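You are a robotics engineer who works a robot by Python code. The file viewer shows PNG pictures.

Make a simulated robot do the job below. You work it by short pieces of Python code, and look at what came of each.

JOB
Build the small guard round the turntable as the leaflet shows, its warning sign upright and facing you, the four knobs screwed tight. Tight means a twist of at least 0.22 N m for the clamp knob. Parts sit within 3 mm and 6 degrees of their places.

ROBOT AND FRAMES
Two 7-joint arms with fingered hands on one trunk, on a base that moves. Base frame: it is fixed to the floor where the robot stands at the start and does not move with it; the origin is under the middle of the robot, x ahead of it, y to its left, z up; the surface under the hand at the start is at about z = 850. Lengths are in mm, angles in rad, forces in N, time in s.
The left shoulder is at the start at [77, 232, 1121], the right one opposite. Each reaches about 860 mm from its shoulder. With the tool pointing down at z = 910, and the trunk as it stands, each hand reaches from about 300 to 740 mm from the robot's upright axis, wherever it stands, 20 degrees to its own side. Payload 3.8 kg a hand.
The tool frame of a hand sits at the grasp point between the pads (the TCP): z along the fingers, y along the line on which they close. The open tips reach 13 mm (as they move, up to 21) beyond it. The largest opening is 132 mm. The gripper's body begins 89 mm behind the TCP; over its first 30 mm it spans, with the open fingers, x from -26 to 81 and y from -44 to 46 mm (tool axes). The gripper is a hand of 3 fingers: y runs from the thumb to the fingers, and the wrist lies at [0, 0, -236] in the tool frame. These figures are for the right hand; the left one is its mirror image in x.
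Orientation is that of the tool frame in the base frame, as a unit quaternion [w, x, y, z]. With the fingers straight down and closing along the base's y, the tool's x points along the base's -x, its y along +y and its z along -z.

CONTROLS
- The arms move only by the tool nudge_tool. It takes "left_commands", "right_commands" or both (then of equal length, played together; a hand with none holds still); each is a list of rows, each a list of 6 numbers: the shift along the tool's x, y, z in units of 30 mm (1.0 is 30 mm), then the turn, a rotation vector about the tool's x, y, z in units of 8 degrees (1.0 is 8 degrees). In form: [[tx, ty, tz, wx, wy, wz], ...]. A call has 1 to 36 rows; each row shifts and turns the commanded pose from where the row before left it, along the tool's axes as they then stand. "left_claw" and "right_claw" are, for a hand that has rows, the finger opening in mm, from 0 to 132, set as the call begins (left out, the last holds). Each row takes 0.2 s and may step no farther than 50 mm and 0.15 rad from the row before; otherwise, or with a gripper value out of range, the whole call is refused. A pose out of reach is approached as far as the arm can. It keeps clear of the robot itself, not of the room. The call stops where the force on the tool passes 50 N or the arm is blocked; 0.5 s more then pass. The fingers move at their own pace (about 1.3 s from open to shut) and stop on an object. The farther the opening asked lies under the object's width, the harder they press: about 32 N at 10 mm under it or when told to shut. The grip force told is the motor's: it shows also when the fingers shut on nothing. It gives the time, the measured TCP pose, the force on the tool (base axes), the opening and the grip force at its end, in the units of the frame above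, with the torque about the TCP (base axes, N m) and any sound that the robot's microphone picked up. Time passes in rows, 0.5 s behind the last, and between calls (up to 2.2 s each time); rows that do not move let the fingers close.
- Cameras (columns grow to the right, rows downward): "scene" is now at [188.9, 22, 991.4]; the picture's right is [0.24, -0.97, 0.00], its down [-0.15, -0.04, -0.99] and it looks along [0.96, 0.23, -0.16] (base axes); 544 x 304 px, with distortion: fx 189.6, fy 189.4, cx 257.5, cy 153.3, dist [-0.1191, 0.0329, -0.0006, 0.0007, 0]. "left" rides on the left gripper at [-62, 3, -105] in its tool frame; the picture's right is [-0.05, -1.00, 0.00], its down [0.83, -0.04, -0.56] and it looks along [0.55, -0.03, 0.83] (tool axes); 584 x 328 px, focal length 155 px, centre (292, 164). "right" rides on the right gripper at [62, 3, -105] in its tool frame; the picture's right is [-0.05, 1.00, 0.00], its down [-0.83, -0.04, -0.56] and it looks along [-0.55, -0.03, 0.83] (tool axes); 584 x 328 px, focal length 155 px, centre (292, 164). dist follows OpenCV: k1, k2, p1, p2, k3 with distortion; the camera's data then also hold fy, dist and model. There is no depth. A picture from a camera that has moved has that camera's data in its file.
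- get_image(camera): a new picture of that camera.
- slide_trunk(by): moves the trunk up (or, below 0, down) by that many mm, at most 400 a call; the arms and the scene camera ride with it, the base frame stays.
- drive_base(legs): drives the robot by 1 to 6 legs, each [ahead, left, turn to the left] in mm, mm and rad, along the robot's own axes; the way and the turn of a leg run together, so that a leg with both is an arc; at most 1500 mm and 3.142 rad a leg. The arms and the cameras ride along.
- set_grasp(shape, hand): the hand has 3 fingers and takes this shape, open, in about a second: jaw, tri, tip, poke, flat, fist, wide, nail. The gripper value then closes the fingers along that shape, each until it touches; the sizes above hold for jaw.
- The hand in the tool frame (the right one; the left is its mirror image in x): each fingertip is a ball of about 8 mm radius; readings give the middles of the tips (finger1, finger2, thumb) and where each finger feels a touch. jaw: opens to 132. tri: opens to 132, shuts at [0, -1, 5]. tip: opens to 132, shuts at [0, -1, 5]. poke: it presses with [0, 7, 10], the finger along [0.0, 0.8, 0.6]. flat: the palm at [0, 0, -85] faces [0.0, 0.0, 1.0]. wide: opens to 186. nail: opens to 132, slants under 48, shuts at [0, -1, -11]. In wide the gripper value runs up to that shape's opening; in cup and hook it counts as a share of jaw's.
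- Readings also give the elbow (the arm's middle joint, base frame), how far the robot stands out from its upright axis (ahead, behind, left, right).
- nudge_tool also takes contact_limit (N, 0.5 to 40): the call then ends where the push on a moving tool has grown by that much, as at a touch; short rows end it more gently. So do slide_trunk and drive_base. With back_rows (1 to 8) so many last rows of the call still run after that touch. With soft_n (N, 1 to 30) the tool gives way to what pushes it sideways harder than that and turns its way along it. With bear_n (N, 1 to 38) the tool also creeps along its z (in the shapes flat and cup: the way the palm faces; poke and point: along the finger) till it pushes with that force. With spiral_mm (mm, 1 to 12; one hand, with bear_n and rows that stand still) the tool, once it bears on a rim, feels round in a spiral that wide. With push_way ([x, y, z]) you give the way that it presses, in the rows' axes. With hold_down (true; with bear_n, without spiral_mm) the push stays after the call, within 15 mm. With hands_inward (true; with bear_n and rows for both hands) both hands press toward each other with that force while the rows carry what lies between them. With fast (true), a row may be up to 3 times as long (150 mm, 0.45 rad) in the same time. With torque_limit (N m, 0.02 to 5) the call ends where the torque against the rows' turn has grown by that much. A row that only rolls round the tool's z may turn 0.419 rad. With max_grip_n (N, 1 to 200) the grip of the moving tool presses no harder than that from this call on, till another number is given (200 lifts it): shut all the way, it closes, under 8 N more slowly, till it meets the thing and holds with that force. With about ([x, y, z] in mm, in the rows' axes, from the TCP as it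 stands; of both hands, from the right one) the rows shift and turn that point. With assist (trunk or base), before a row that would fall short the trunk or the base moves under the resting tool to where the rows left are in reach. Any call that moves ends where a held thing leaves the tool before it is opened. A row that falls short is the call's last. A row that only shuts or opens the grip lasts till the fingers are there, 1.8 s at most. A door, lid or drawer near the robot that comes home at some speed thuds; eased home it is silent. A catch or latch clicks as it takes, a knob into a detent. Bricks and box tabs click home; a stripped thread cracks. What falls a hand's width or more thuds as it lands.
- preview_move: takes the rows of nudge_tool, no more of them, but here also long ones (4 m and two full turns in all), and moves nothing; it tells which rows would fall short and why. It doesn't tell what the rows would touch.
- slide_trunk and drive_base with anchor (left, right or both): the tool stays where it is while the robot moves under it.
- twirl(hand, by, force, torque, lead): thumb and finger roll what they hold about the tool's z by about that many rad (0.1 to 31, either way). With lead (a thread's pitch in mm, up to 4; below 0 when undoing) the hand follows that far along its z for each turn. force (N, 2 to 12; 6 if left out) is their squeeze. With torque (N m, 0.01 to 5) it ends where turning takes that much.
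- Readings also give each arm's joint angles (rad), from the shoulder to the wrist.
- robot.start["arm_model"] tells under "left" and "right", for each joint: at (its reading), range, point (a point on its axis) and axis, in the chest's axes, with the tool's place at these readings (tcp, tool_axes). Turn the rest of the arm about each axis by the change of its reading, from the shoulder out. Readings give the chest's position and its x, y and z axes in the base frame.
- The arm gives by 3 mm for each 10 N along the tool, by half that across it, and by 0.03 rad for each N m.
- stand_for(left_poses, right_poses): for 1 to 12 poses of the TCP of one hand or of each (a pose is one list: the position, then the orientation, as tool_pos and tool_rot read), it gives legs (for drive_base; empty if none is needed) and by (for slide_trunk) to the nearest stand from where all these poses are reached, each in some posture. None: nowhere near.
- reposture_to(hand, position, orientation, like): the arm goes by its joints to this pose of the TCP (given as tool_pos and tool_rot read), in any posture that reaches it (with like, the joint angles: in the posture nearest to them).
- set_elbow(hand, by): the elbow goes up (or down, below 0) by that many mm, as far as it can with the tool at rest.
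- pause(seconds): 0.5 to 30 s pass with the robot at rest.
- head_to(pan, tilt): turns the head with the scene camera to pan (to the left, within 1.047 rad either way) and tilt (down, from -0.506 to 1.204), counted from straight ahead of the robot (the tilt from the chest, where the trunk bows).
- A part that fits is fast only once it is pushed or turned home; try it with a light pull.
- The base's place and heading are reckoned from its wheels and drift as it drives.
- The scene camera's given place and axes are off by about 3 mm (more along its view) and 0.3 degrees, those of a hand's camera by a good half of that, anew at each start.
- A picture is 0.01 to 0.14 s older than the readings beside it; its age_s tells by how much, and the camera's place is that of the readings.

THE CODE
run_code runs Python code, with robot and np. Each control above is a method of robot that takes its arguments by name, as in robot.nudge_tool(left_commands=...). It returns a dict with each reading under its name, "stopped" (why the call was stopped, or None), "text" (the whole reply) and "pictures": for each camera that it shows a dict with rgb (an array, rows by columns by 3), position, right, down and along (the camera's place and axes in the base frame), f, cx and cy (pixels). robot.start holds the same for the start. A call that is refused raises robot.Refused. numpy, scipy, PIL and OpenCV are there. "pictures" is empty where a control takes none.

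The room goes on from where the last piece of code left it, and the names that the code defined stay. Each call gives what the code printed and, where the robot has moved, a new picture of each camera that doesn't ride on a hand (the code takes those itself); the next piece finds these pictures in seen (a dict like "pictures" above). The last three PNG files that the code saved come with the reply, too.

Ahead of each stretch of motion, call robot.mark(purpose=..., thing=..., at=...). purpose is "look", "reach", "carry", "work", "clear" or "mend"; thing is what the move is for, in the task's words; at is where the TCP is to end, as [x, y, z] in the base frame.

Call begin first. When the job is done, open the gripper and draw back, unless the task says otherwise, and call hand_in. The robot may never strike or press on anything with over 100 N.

Request:
begin()

```text
The code runs in /workdir/runs/start0.
clock: 0.0
left_tool_pos: [441.6, 309.4, 1178.9]
left_tool_rot: [0.0, 0.0, 1.0, 0.0]
left_ft_force: [0.2, -0.2, 0.6]
left_ft_torque: [0.0, -0.01, -0.02]
left_gripper_width: 132.1
left_grip_force: 0.0
left_shape: jaw
left_fingertips: [[-11.9, 74.3, 4.8], [12.6, 74.3, 4.8], [-0.3, -74.7, 4.6]]
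left_joint angles: [2.559, 1.491, -1.485, 1.599, -1.047, 2.011, -0.819]
left_elbow: [233.3, 473.3, 1276.8]
right_tool_pos: [347.4, -130.8, 1192.1]
right_tool_rot: [0.0, 0.0, 1.0, 0.0]
right_ft_force: [0.1, 0.6, 0.1]
right_ft_torque: [0.01, 0.03, -0.01]
right_gripper_width: 131.8
right_grip_force: 0.0
right_shape: jaw
right_fingertips: [[11.6, 73.7, 4.9], [-12.1, 74.1, 5.3], [-0.1, -74.5, 3.7]]
right_joint angles: [2.423, 1.133, -1.0, 1.834, 2.288, -2.011, -0.072]
right_elbow: [308.1, -387.9, 1282.7]
trunk travel left (down, up): [-400.0, 82.0]
robot x, y, heading: [-0.1, 0.6, -0.0]
stands out: [528.0, 280.0, 542.0, 459.0]
chest position: [33.7, 0.6, 1101.3]
chest axes: [[0.9148, 0.0, -0.4039], [0.0, 1.0, 0.0], [0.4039, 0.0, 0.9148]]
head pan, tilt: [0.239, 0.157]
at 0 s; pictures: scene
```

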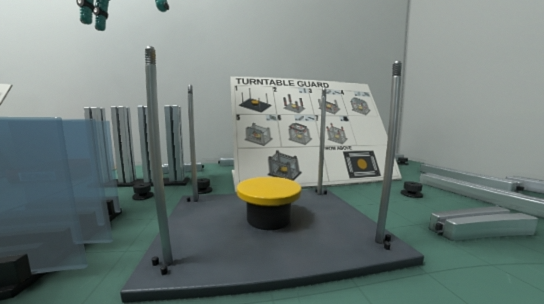

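```python
import numpy as np, cv2, os
from PIL import Image
print(robot.start.keys())
print(robot.start['text'] if 'text' in robot.start else '')
def sv(p,name,s=2):
    im=Image.fromarray(p['rgb']); im=im.resize((int(im.width*s),int(im.height*s)),Image.LANCZOS); im.save(name)
P={}
for c in ['scene','left','right']:
    r=robot.get_image(camera=c)
    p=r['pictures'][c]; P[c]=p
    print(c,{k:(v if k!='rgb' else v.shape) for k,v in p.items()})
    sv(p,c+'.png',3)
print(robot.start['arm_model'])
print([m for m in dir(robot) if not m.startswith('_')])
```

```text
dict_keys(['stopped', 'text', 'clock', 'left_tool_pos', 'left_tool_rot', 'left_ft_force', 'left_ft_torque', 'left_gripper_width', 'left_grip_force', 'left_shape', 'left_fingertips', 'left_joint angles', 'left_elbow', 'right_tool_pos', 'right_tool_rot', 'right_ft_force', 'right_ft_torque', 'right_gripper_width', 'right_grip_force', 'right_shape', 'right_fingertips', 'right_joint angles', 'right_elbow', 'trunk travel left (down, up)', 'robot x, y, heading', 'stands out', 'chest position', 'chest axes', 'head pan, tilt', 'pictures', 'arm_model'])
clock: 0.0
left_tool_pos: [441.6, 309.4, 1178.9]
left_tool_rot: [0.0, 0.0, 1.0, 0.0]
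left_ft_force: [0.2, -0.2, 0.6]
left_ft_torque: [0.0, -0.01, -0.02]
left_gripper_width: 132.1
left_grip_force: 0.0
left_shape: jaw
left_fingertips: [[-11.9, 74.3, 4.8], [12.6, 74.3, 4.8], [-0.3, -74.7, 4.6]]
left_joint angles: [2.559, 1.491, -1.485, 1.599, -1.047, 2.011, -0.819]
left_elbow: [233.3, 473.3, 1276.8]
right_tool_pos: [347.4, -130.8, 1192.1]
right_tool_rot: [0.0, 0.0, 1.0, 0.0]
right_ft_force: [0.1, 0.6, 0.1]
right_ft_torque: [0.01, 0.03, -0.01]
right_gripper_width: 131.8
right_grip_force: 0.0
right_shape: jaw
right_fingertips: [[11.6, 73.7, 4.9], [-12.1, 74.1, 5.3], [-0.1, -74.5, 3.7]]
right_joint angles: [2.423, 1.133, -1.0, 1.834, 2.288, -2.011, -0.072]
right_elbow: [308.1, -387.9, 1282.7]
trunk travel left (down, up): [-400.0, 82.0]
robot x, y, heading: [-0.1, 0.6, -0.0]
stands out: [528.0, 280.0, 542.0, 459.0]
chest position: [33.7, 0.6, 1101.3]
chest axes: [[0.9148, 0.0, -0.4039], [0.0, 1.0, 0.0], [0.4039, 0.0, 0.9148]]
head pan, tilt: [0.239, 0.157]
scene {'position': array([188.9,  22. , 991.4]), 'right': array([ 0.2362, -0.9717,  0.    ]), 'down': array([-0.1514, -0.0368, -0.9878]), 'along': array([ 0.9598,  0.2333, -0.1558]), 'f': 189.6, 'cx': 257.5, 'cy': 153.3, 'fy': 189.4, 'dist': array([-0.1191,  0.0329, -0.0006,  0.0007,  0.    ]), 'model': 'radial', 'age_s': 0.033, 'rgb': (304, 544, 3)}
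left {'position': array([ 501.9,  313.6, 1283.8]), 'right': array([ 5.180e-02, -9.987e-01,  2.000e-04]), 'down': array([-0.8316, -0.043 ,  0.5536]), 'along': array([-0.5529, -0.0289, -0.8328]), 'f': 155.1, 'cx': 292.0, 'cy': 164.0, 'age_s': 0.046, 'rgb': (328, 584, 3)}
right {'position': array([ 287.8, -126.6, 1297. ]), 'right': array([ 5.320e-02,  9.986e-01, -6.000e-04]), 'down': array([ 0.8308, -0.0439,  0.5549]), 'along': array([ 0.554 , -0.0301, -0.8319]), 'f': 155.1, 'cx': 292.0, 'cy': 164.0, 'age_s': 0.036, 'rgb': (328, 584, 3)}
{'left': {'at': [2.55795, 1.48981, -1.48562, 1.5989, -1.0479, 2.00992, -0.81786], 'range': [[-1.15192, 2.96706], [-0.40143, 2.56563], [-2.56563, 2.56563], [0.03491, 2.51327], [-2.86234, 2.86234], [-2.00713, 2.00713], [-3.00197, 3.00197]], 'point': [[20.0, 173.9, 0.0], [31.2, 231.8, 35.7], [51.1, 308.8, 91.0], [110.3, 470.6, 239.7], [157.9, 434.7, 319.6], [245.5, 309.7, 452.4], [267.7, 309.6, 402.1]], 'axis': [[0.0, -0.9553, -0.2955], [-0.8345, -0.1628, 0.5264], [-0.2049, -0.7951, -0.5708], [0.875, 0.1125, -0.4709], [-0.4327, 0.618, -0.6564], [0.6251, 0.7303, 0.2755], [-0.404, 0.0007, 0.9148]], 'slides': [False, False, False, False, False, False, False], 'tcp': [341.0, 309.5, 236.3], 'tool_axes': [[-0.9147, -0.0009, -0.404], [-0.0005, 1.0, -0.001], [0.404, -0.0007, -0.9148]]}, 'right': {'at': [2.42269, 1.13254, -0.99955, 1.83469, 2.28865, -2.0101, -0.07103], 'range': [[-1.15192, 2.96706], [-0.40143, 2.56563], [-2.56563, 2.56563], [0.03491, 2.51327], [-2.86234, 2.86234], [-2.00713, 2.00713], [-3.00197, 3.00197]], 'point': [[20.0, -173.9, 0.0], [33.4, -232.4, 34.1], [76.3, -286.2, 102.1], [176.4, -388.7, 279.0], [178.4, -312.6, 343.4], [155.5, -129.9, 427.4], [177.7, -129.9, 377.1]], 'axis': [[0.0, -0.9553, 0.2955], [0.7525, -0.1946, -0.6291],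 [0.4432, -0.5569, 0.7024], [-0.8964, -0.2728, 0.3493], [-0.1128, 0.9026, 0.4154], [0.9125, -0.0713, 0.4028], [0.4038, 0.0004, -0.9148]], 'slides': [False, False, False, False, False, False, False], 'tcp': [251.0, -129.8, 211.2], 'tool_axes': [[-0.9148, 0.0004, -0.4038], [0.0002, 1.0, 0.0005], [0.4038, 0.0004, -0.9148]]}}
['Refused', 'start']
at 0 s; pictures: scene.png, left.png, right.png
```

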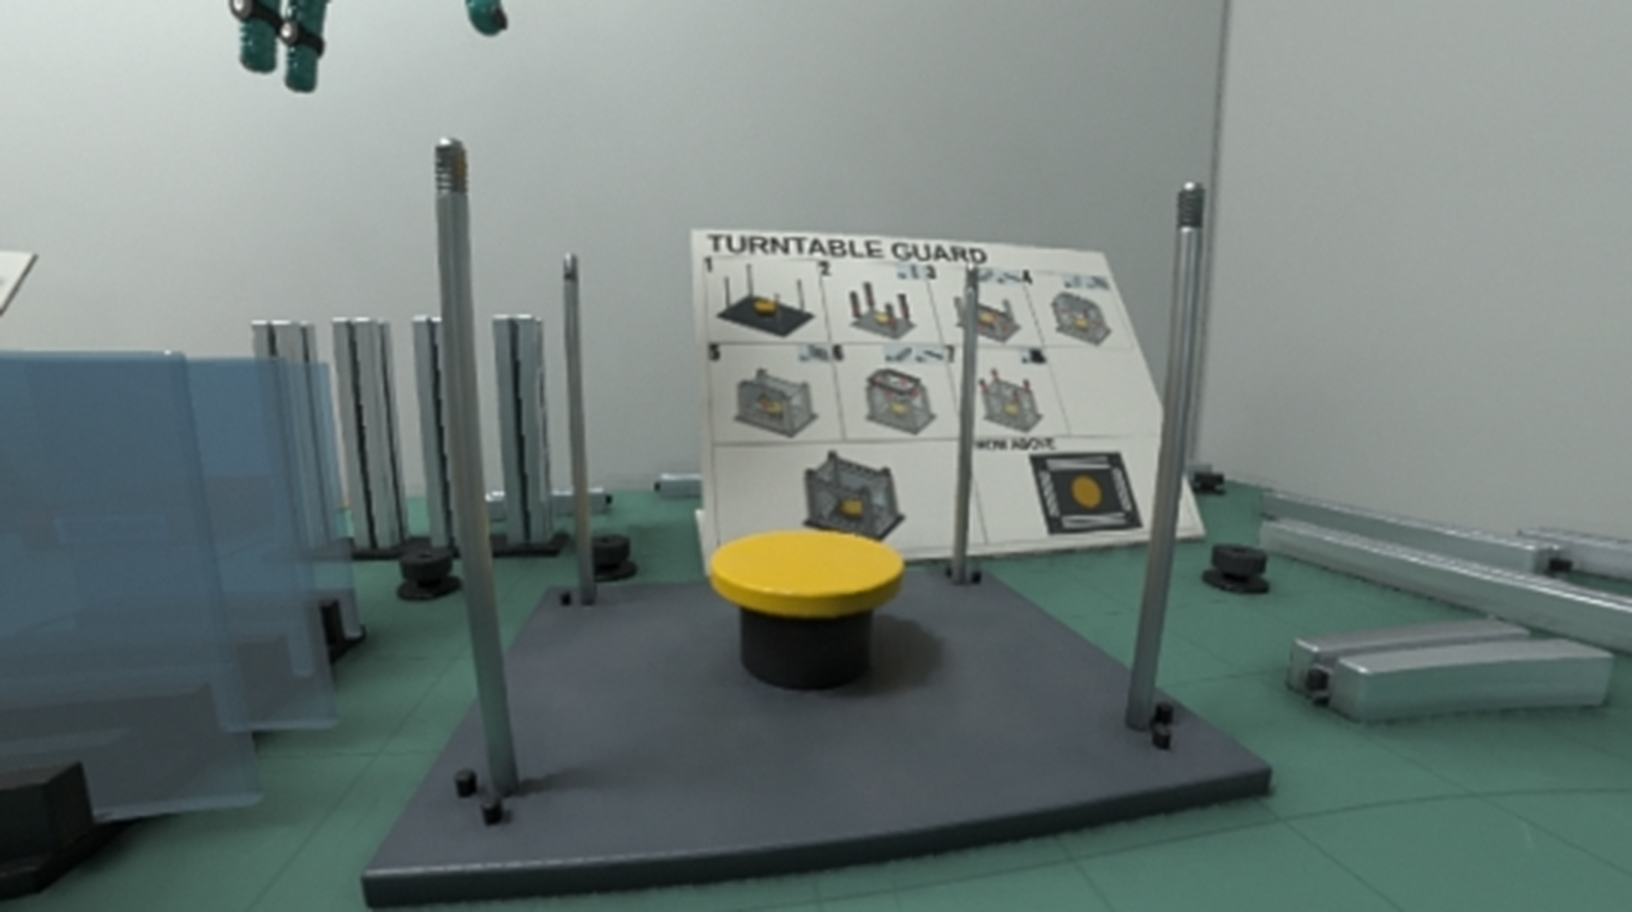

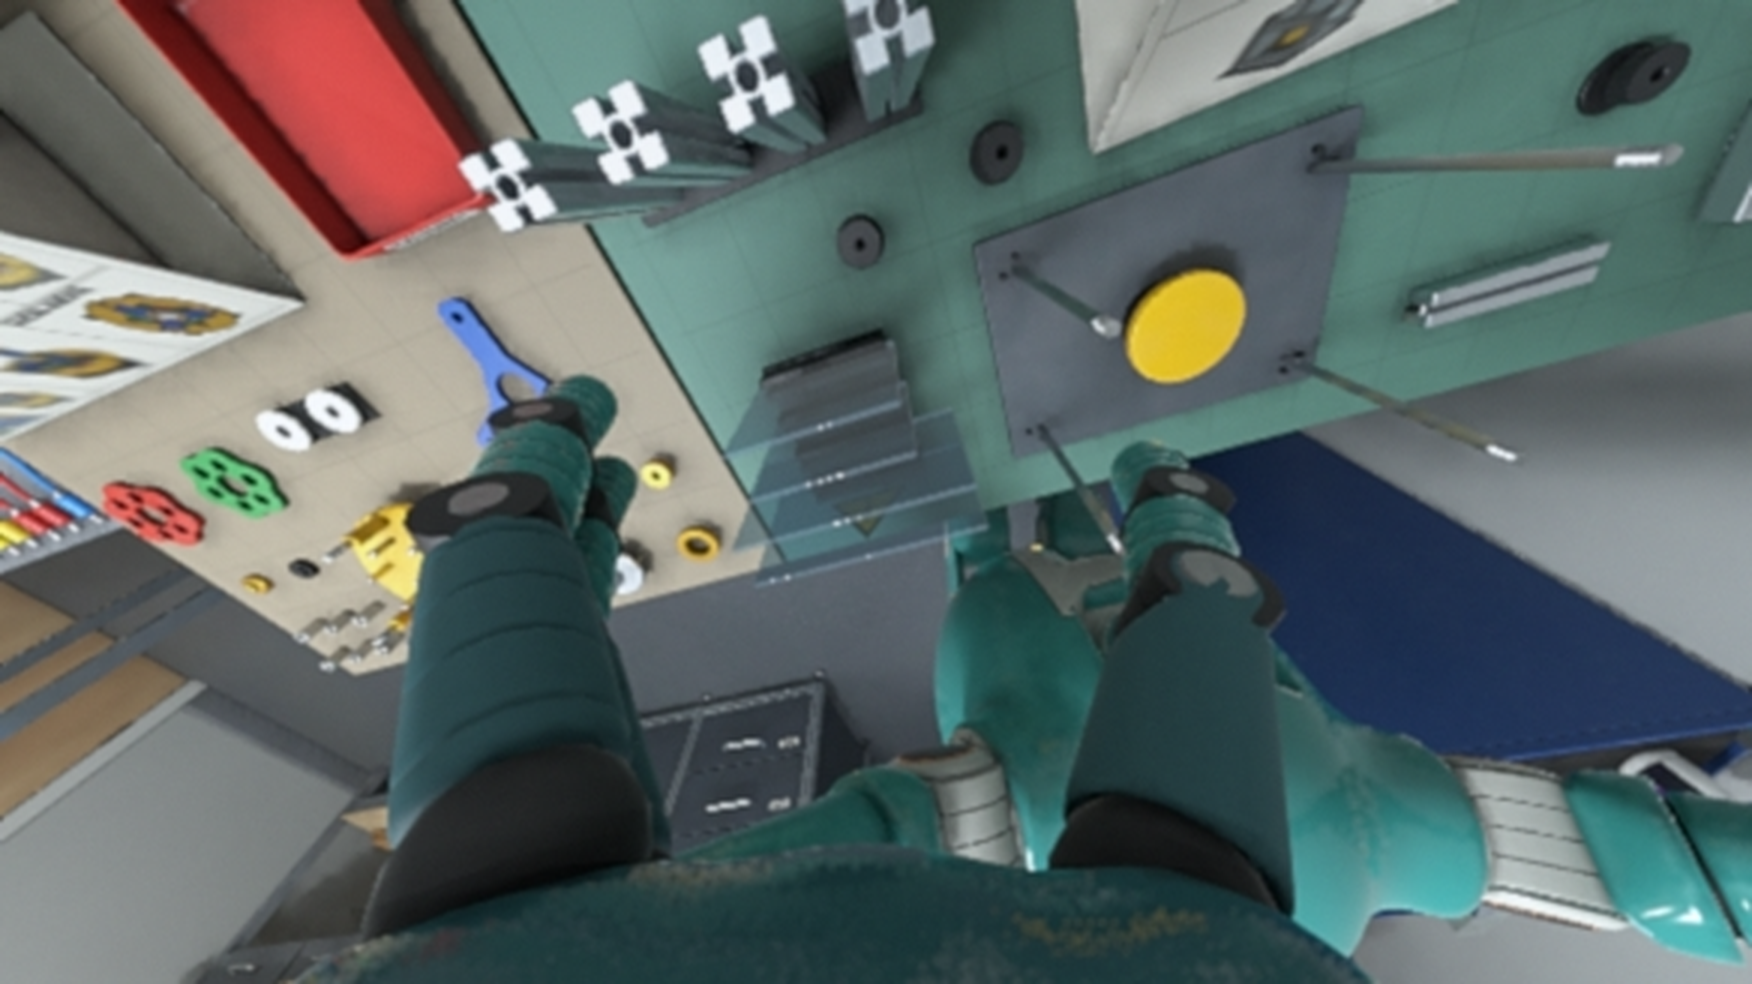

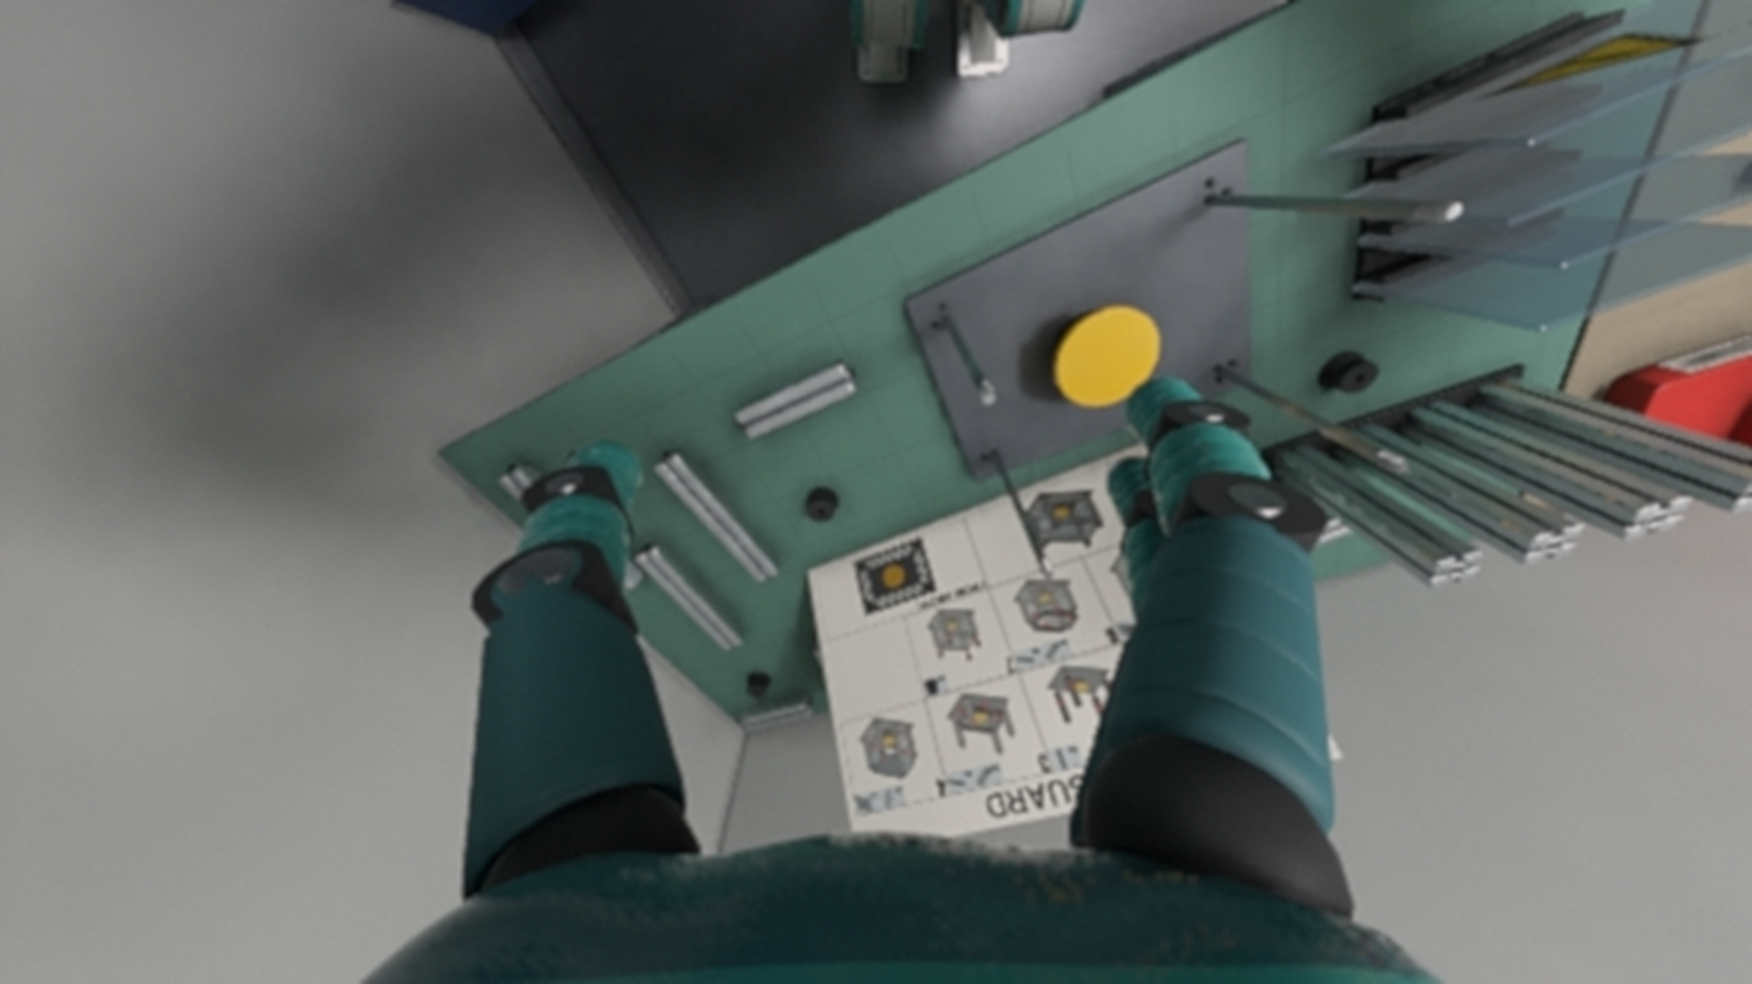

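```python
def grab(c,n=6):
    ims=[];p=None
    for i in range(n):
        p=robot.get_image(camera=c)['pictures'][c]; ims.append(p['rgb'].astype(np.float32))
    p=dict(p); p['rgb']=np.clip(np.mean(ims,0)+.5,0,255).astype(np.uint8); return p
def crop(p,box,name,s=8,rot=0):
    im=Image.fromarray(p['rgb']).crop(box); im=im.resize((int(im.width*s),int(im.height*s)),Image.BICUBIC)
    if rot: im=im.rotate(rot,expand=True)
    im.save(name)
S0=grab('scene');R0=grab('right');L0=grab('left')
crop(S0,(220,65,410,200),'a.png',8)
crop(R0,(255,140,400,290),'b.png',8,180)
```

```text
at 0 s; pictures: a.png, b.png
```

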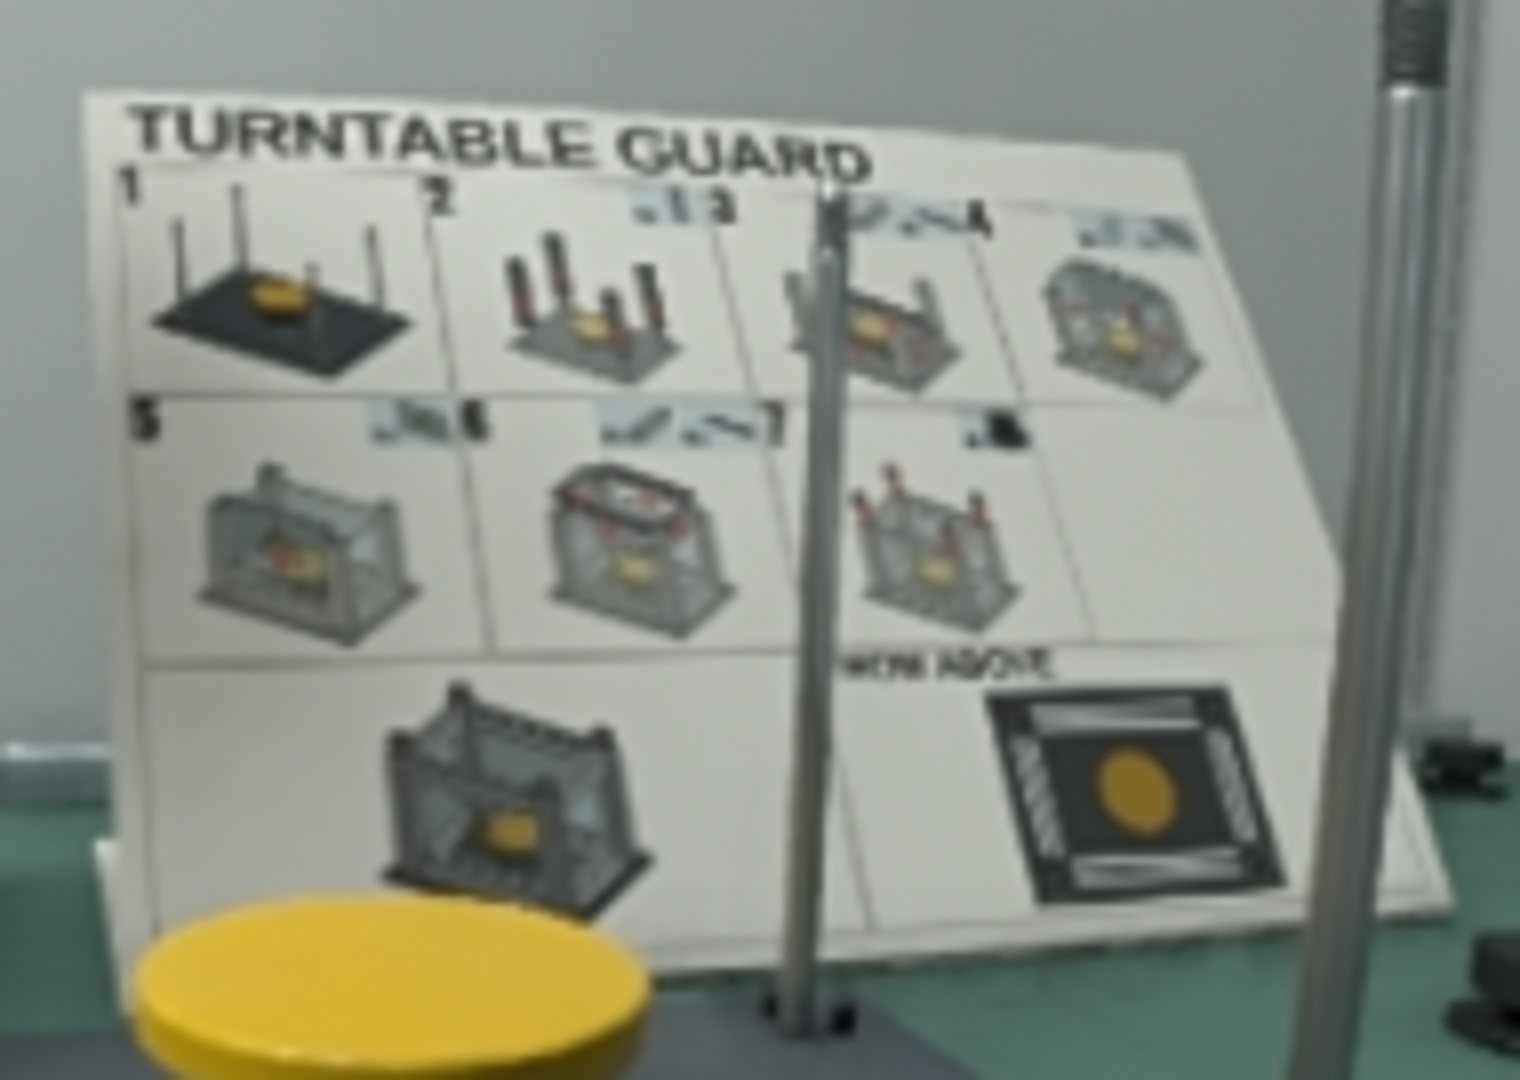

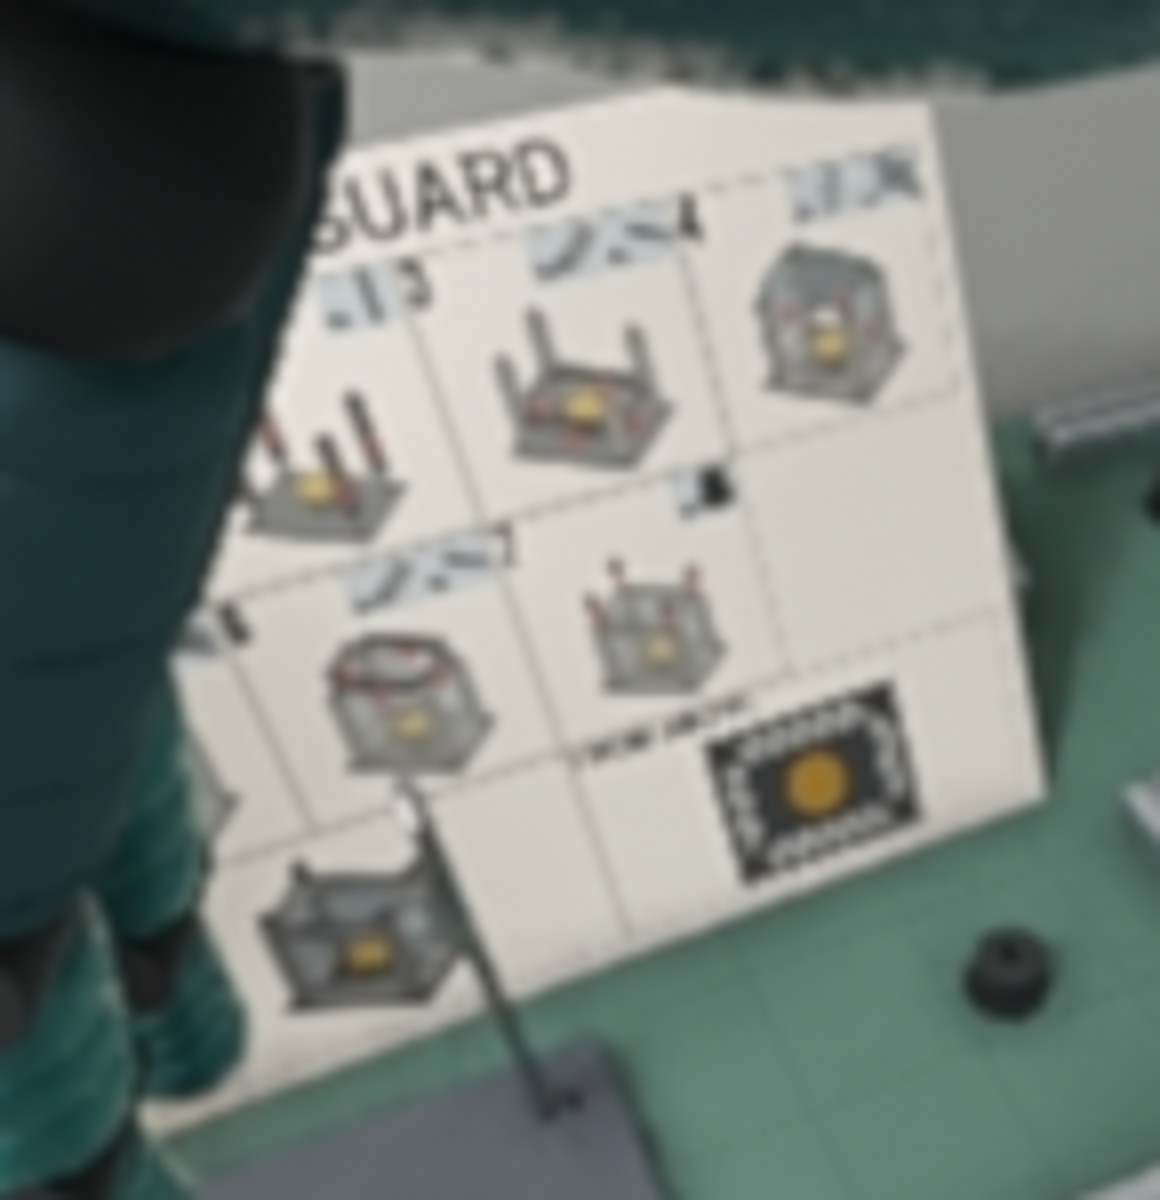

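```python
from scipy.spatial.transform import Rotation as Rot
def camR(p): return np.array([p['right'],p['down'],p['along']],float)
def proj(p,X):
    X=np.asarray(X,float); q=(X-p['position'])@camR(p).T
    x=q[...,0]/q[...,2]; y=q[...,1]/q[...,2]
    if 'dist' in p:
        k1,k2,p1,p2,k3=p['dist']; r2=x*x+y*y; k=1+k1*r2+k2*r2*r2+k3*r2**3
        x,y=x*k+2*p1*x*y+p2*(r2+2*x*x), y*k+p1*(r2+2*y*y)+2*p2*x*y
    u=p['f']*x+p['cx']; v=p.get('fy',p['f'])*y+p['cy']
    bad=q[...,2]<=1
    return np.stack([np.where(bad,-1e4,u),np.where(bad,-1e4,v)],-1)
def ray(p,uv):
    x=(uv[0]-p['cx'])/p['f']; y=(uv[1]-p['cy'])/p.get('fy',p['f'])
    if 'dist' in p:
        k1,k2,p1,p2,k3=p['dist']; x0,y0=x,y
        for i in range(50):
            r2=x*x+y*y; k=1+k1*r2+k2*r2*r2+k3*r2**3
            x=(x0-2*p1*x*y-p2*(r2+2*x*x))/k; y=(y0-p1*(r2+2*y*y)-2*p2*x*y)/k
    d=np.array([x,y,1.])@camR(p); return d/np.linalg.norm(d)
def onz(p,uv,z):
    d=ray(p,uv); return p['position']+d*(z-p['position'][2])/d[2]
def tri(obs):
    A=np.zeros((3,3));b=np.zeros(3)
    for p,uv in obs:
        d=ray(p,uv); M=np.eye(3)-np.outer(d,d); A+=M; b+=M@p['position']
    X=np.linalg.solve(A,b)
    return X,[np.round(proj(p,X)-np.array(uv),1).tolist() for p,uv in obs]
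def ortho(p,z,xr,yr,s=1.5,name=None,grid=50):
    xs=np.arange(xr[1],xr[0],-1/s); ys=np.arange(yr[1],yr[0],-1/s)
    Y,X=np.meshgrid(ys,xs); W=np.stack([X,Y,np.full_like(X,z)],-1)
    uv=proj(p,W).astype(np.float32)
    im=cv2.remap(p['rgb'],uv[...,0],uv[...,1],cv2.INTER_CUBIC)
    if grid:
        for x in range(int(np.ceil(xr[0]/grid)*grid),int(xr[1]),grid):
            r=int((xr[1]-x)*s); cv2.line(im,(0,r),(12,r),(255,255,0),1); cv2.putText(im,str(x),(14,r+4),0,0.45,(255,255,0),1)
            for y in range(int(np.ceil(yr[0]/grid)*grid),int(yr[1]),grid):
                c=int((yr[1]-y)*s); cv2.drawMarker(im,(c,r),(255,0,255),cv2.MARKER_CROSS,5,1)
        for y in range(int(np.ceil(yr[0]/grid)*grid),int(yr[1]),grid):
            c=int((yr[1]-y)*s); cv2.putText(im,str(y),(c-12,14),0,0.45,(255,255,0),1)
    if name: Image.fromarray(im).save(name)
    return im
ortho(R0,850,(100,1000),(-600,600),1.3,'a.png');ortho(L0,850,(100,1000),(-400,800),1.3,'b.png');ortho(S0,850,(100,1000),(-600,600),1.3,'c.png')
```

```text
at 0 s; pictures: a.png, b.png, c.png
```

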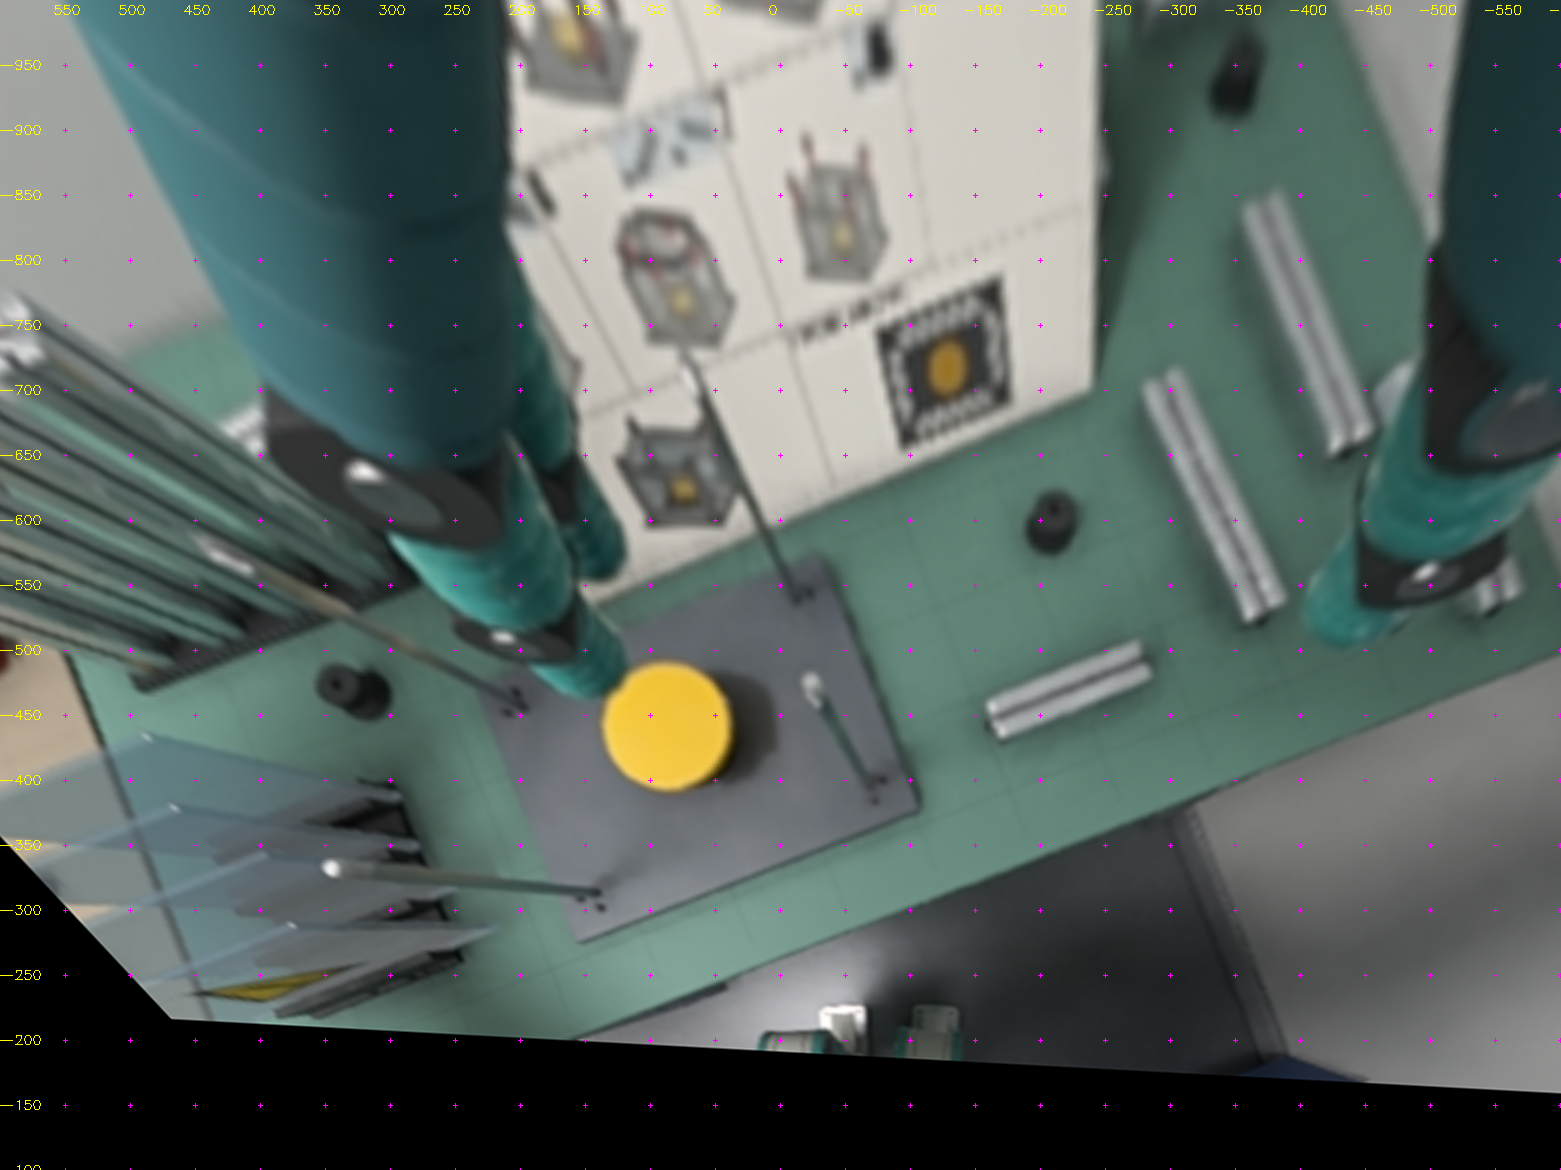

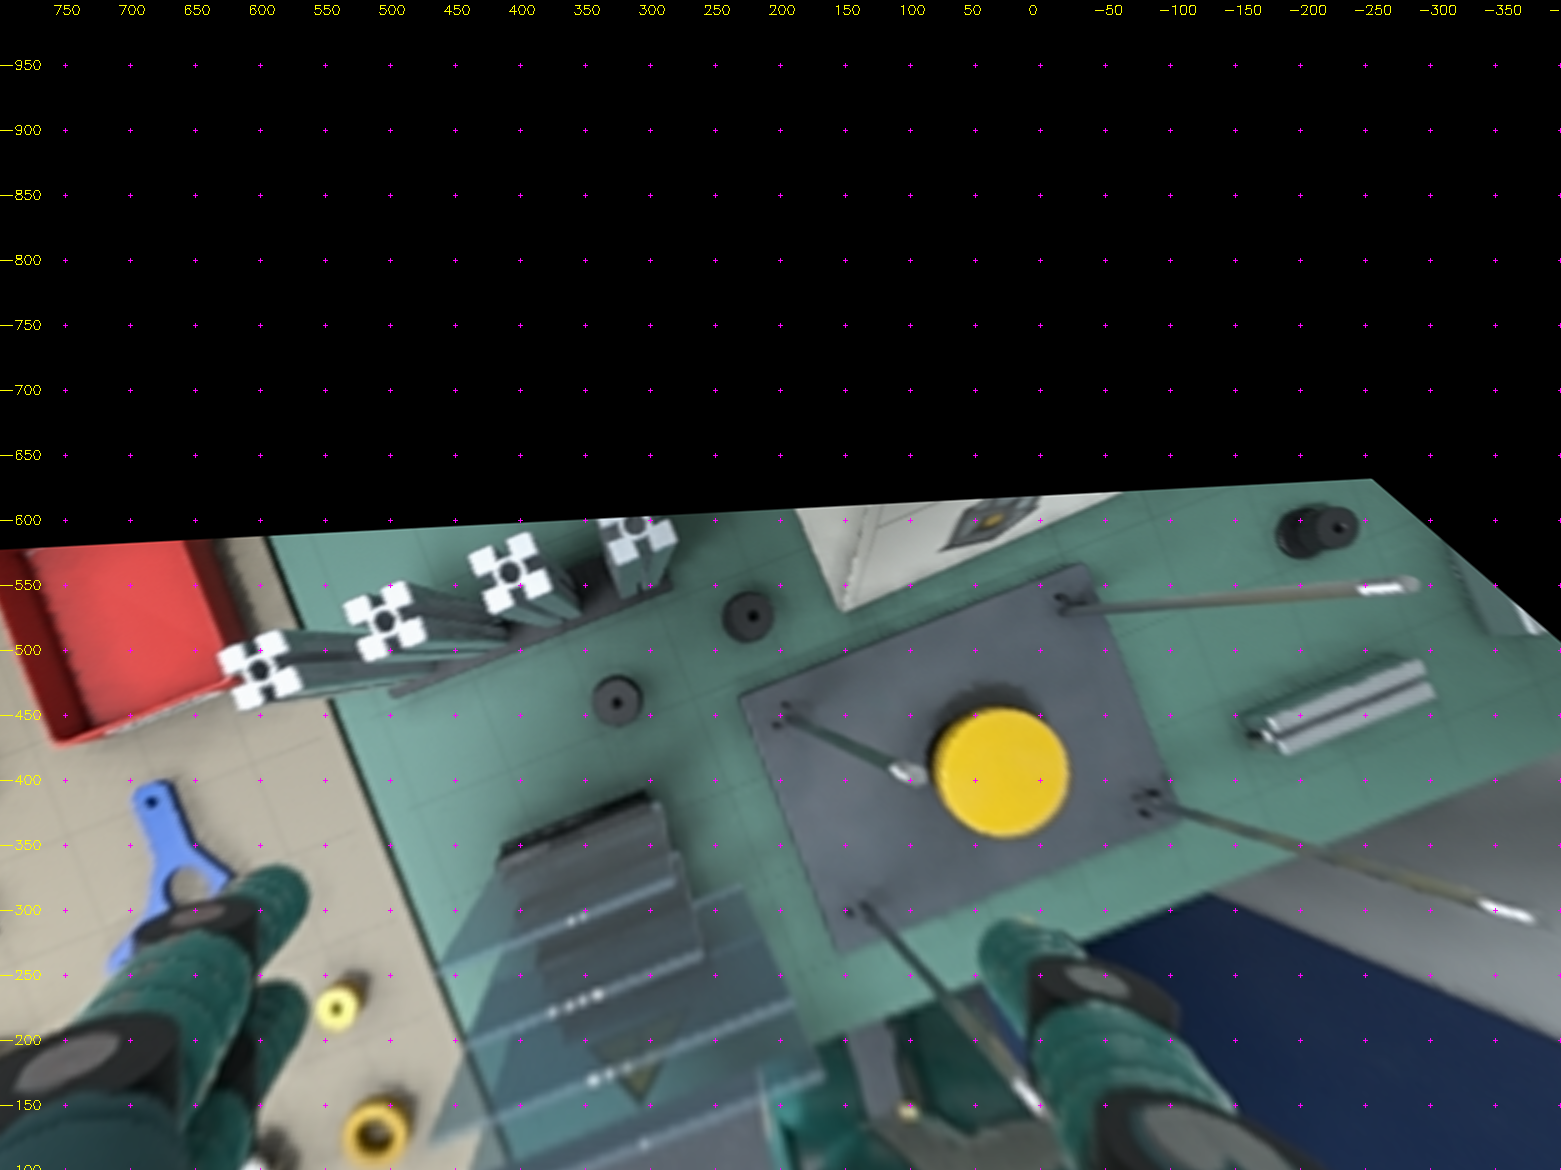

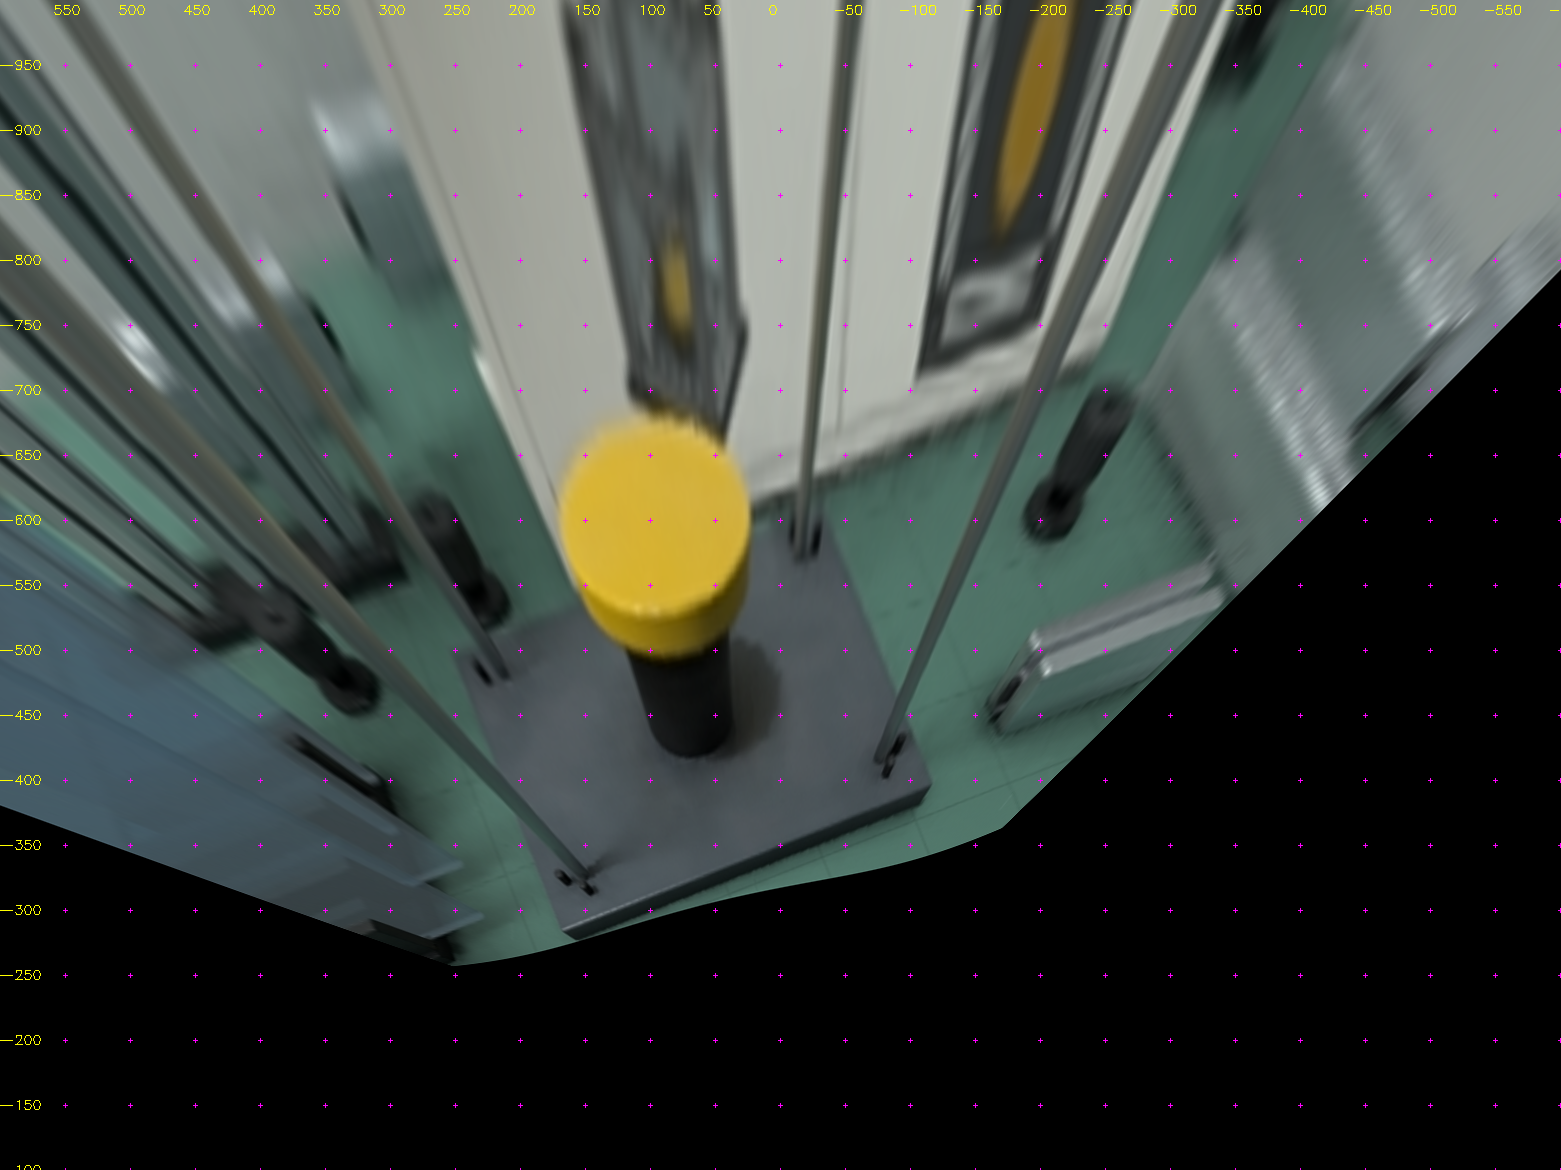

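```python
robot.mark(purpose="look",thing="rails and knobs on the right",at=[347,-131,1192])
r=robot.head_to(pan=-0.55,tilt=0.16); print(r['text'][-400:])
S1=grab('scene'); sv(S1,'a.png',3); print({k:v for k,v in S1.items() if k!='rgb'})
robot.mark(purpose="look",thing="posts and panels on the left",at=[442,309,1179])
r=robot.head_to(pan=0.9,tilt=0.16)
S2=grab('scene'); sv(S2,'b.png',3); print({k:v for k,v in S2.items() if k!='rgb'})
```

```text
], [-0.1, -74.5, 3.7]]
right_joint angles: [2.423, 1.133, -1.0, 1.834, 2.288, -2.011, -0.072]
right_elbow: [308.1, -387.9, 1282.7]
trunk travel left (down, up): [-400.0, 82.0]
robot x, y, heading: [-0.1, 0.6, -0.0]
stands out: [528.0, 280.0, 542.0, 459.0]
chest position: [33.7, 0.6, 1101.3]
chest axes: [[0.9148, 0.0, -0.4039], [0.0, 1.0, 0.0], [0.4039, 0.0, 0.9148]]
head pan, tilt: [-0.548, 0.161]
{'position': array([178. , -48.3, 991.1]), 'right': array([-0.5206, -0.8538,  0.    ]), 'down': array([-0.1359,  0.0828, -0.9873]), 'along': array([ 0.8429, -0.5139, -0.1592]), 'f': 189.6, 'cx': 257.5, 'cy': 153.3, 'fy': 189.4, 'dist': array([-0.1191,  0.0329, -0.0006,  0.0007,  0.    ]), 'model': 'radial', 'age_s': 0.035}
{'position': array([163.5,  66.5, 991.1]), 'right': array([ 0.7159, -0.6982,  0.    ]), 'down': array([-0.1112, -0.114 , -0.9872]), 'along': array([ 0.6893,  0.7067, -0.1592]), 'f': 189.6, 'cx': 257.5, 'cy': 153.3, 'fy': 189.4, 'dist': array([-0.1191,  0.0329, -0.0006,  0.0007,  0.    ]), 'model': 'radial', 'age_s': 0.042}
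at 3 s; pictures: scene, a.png, b.png
```

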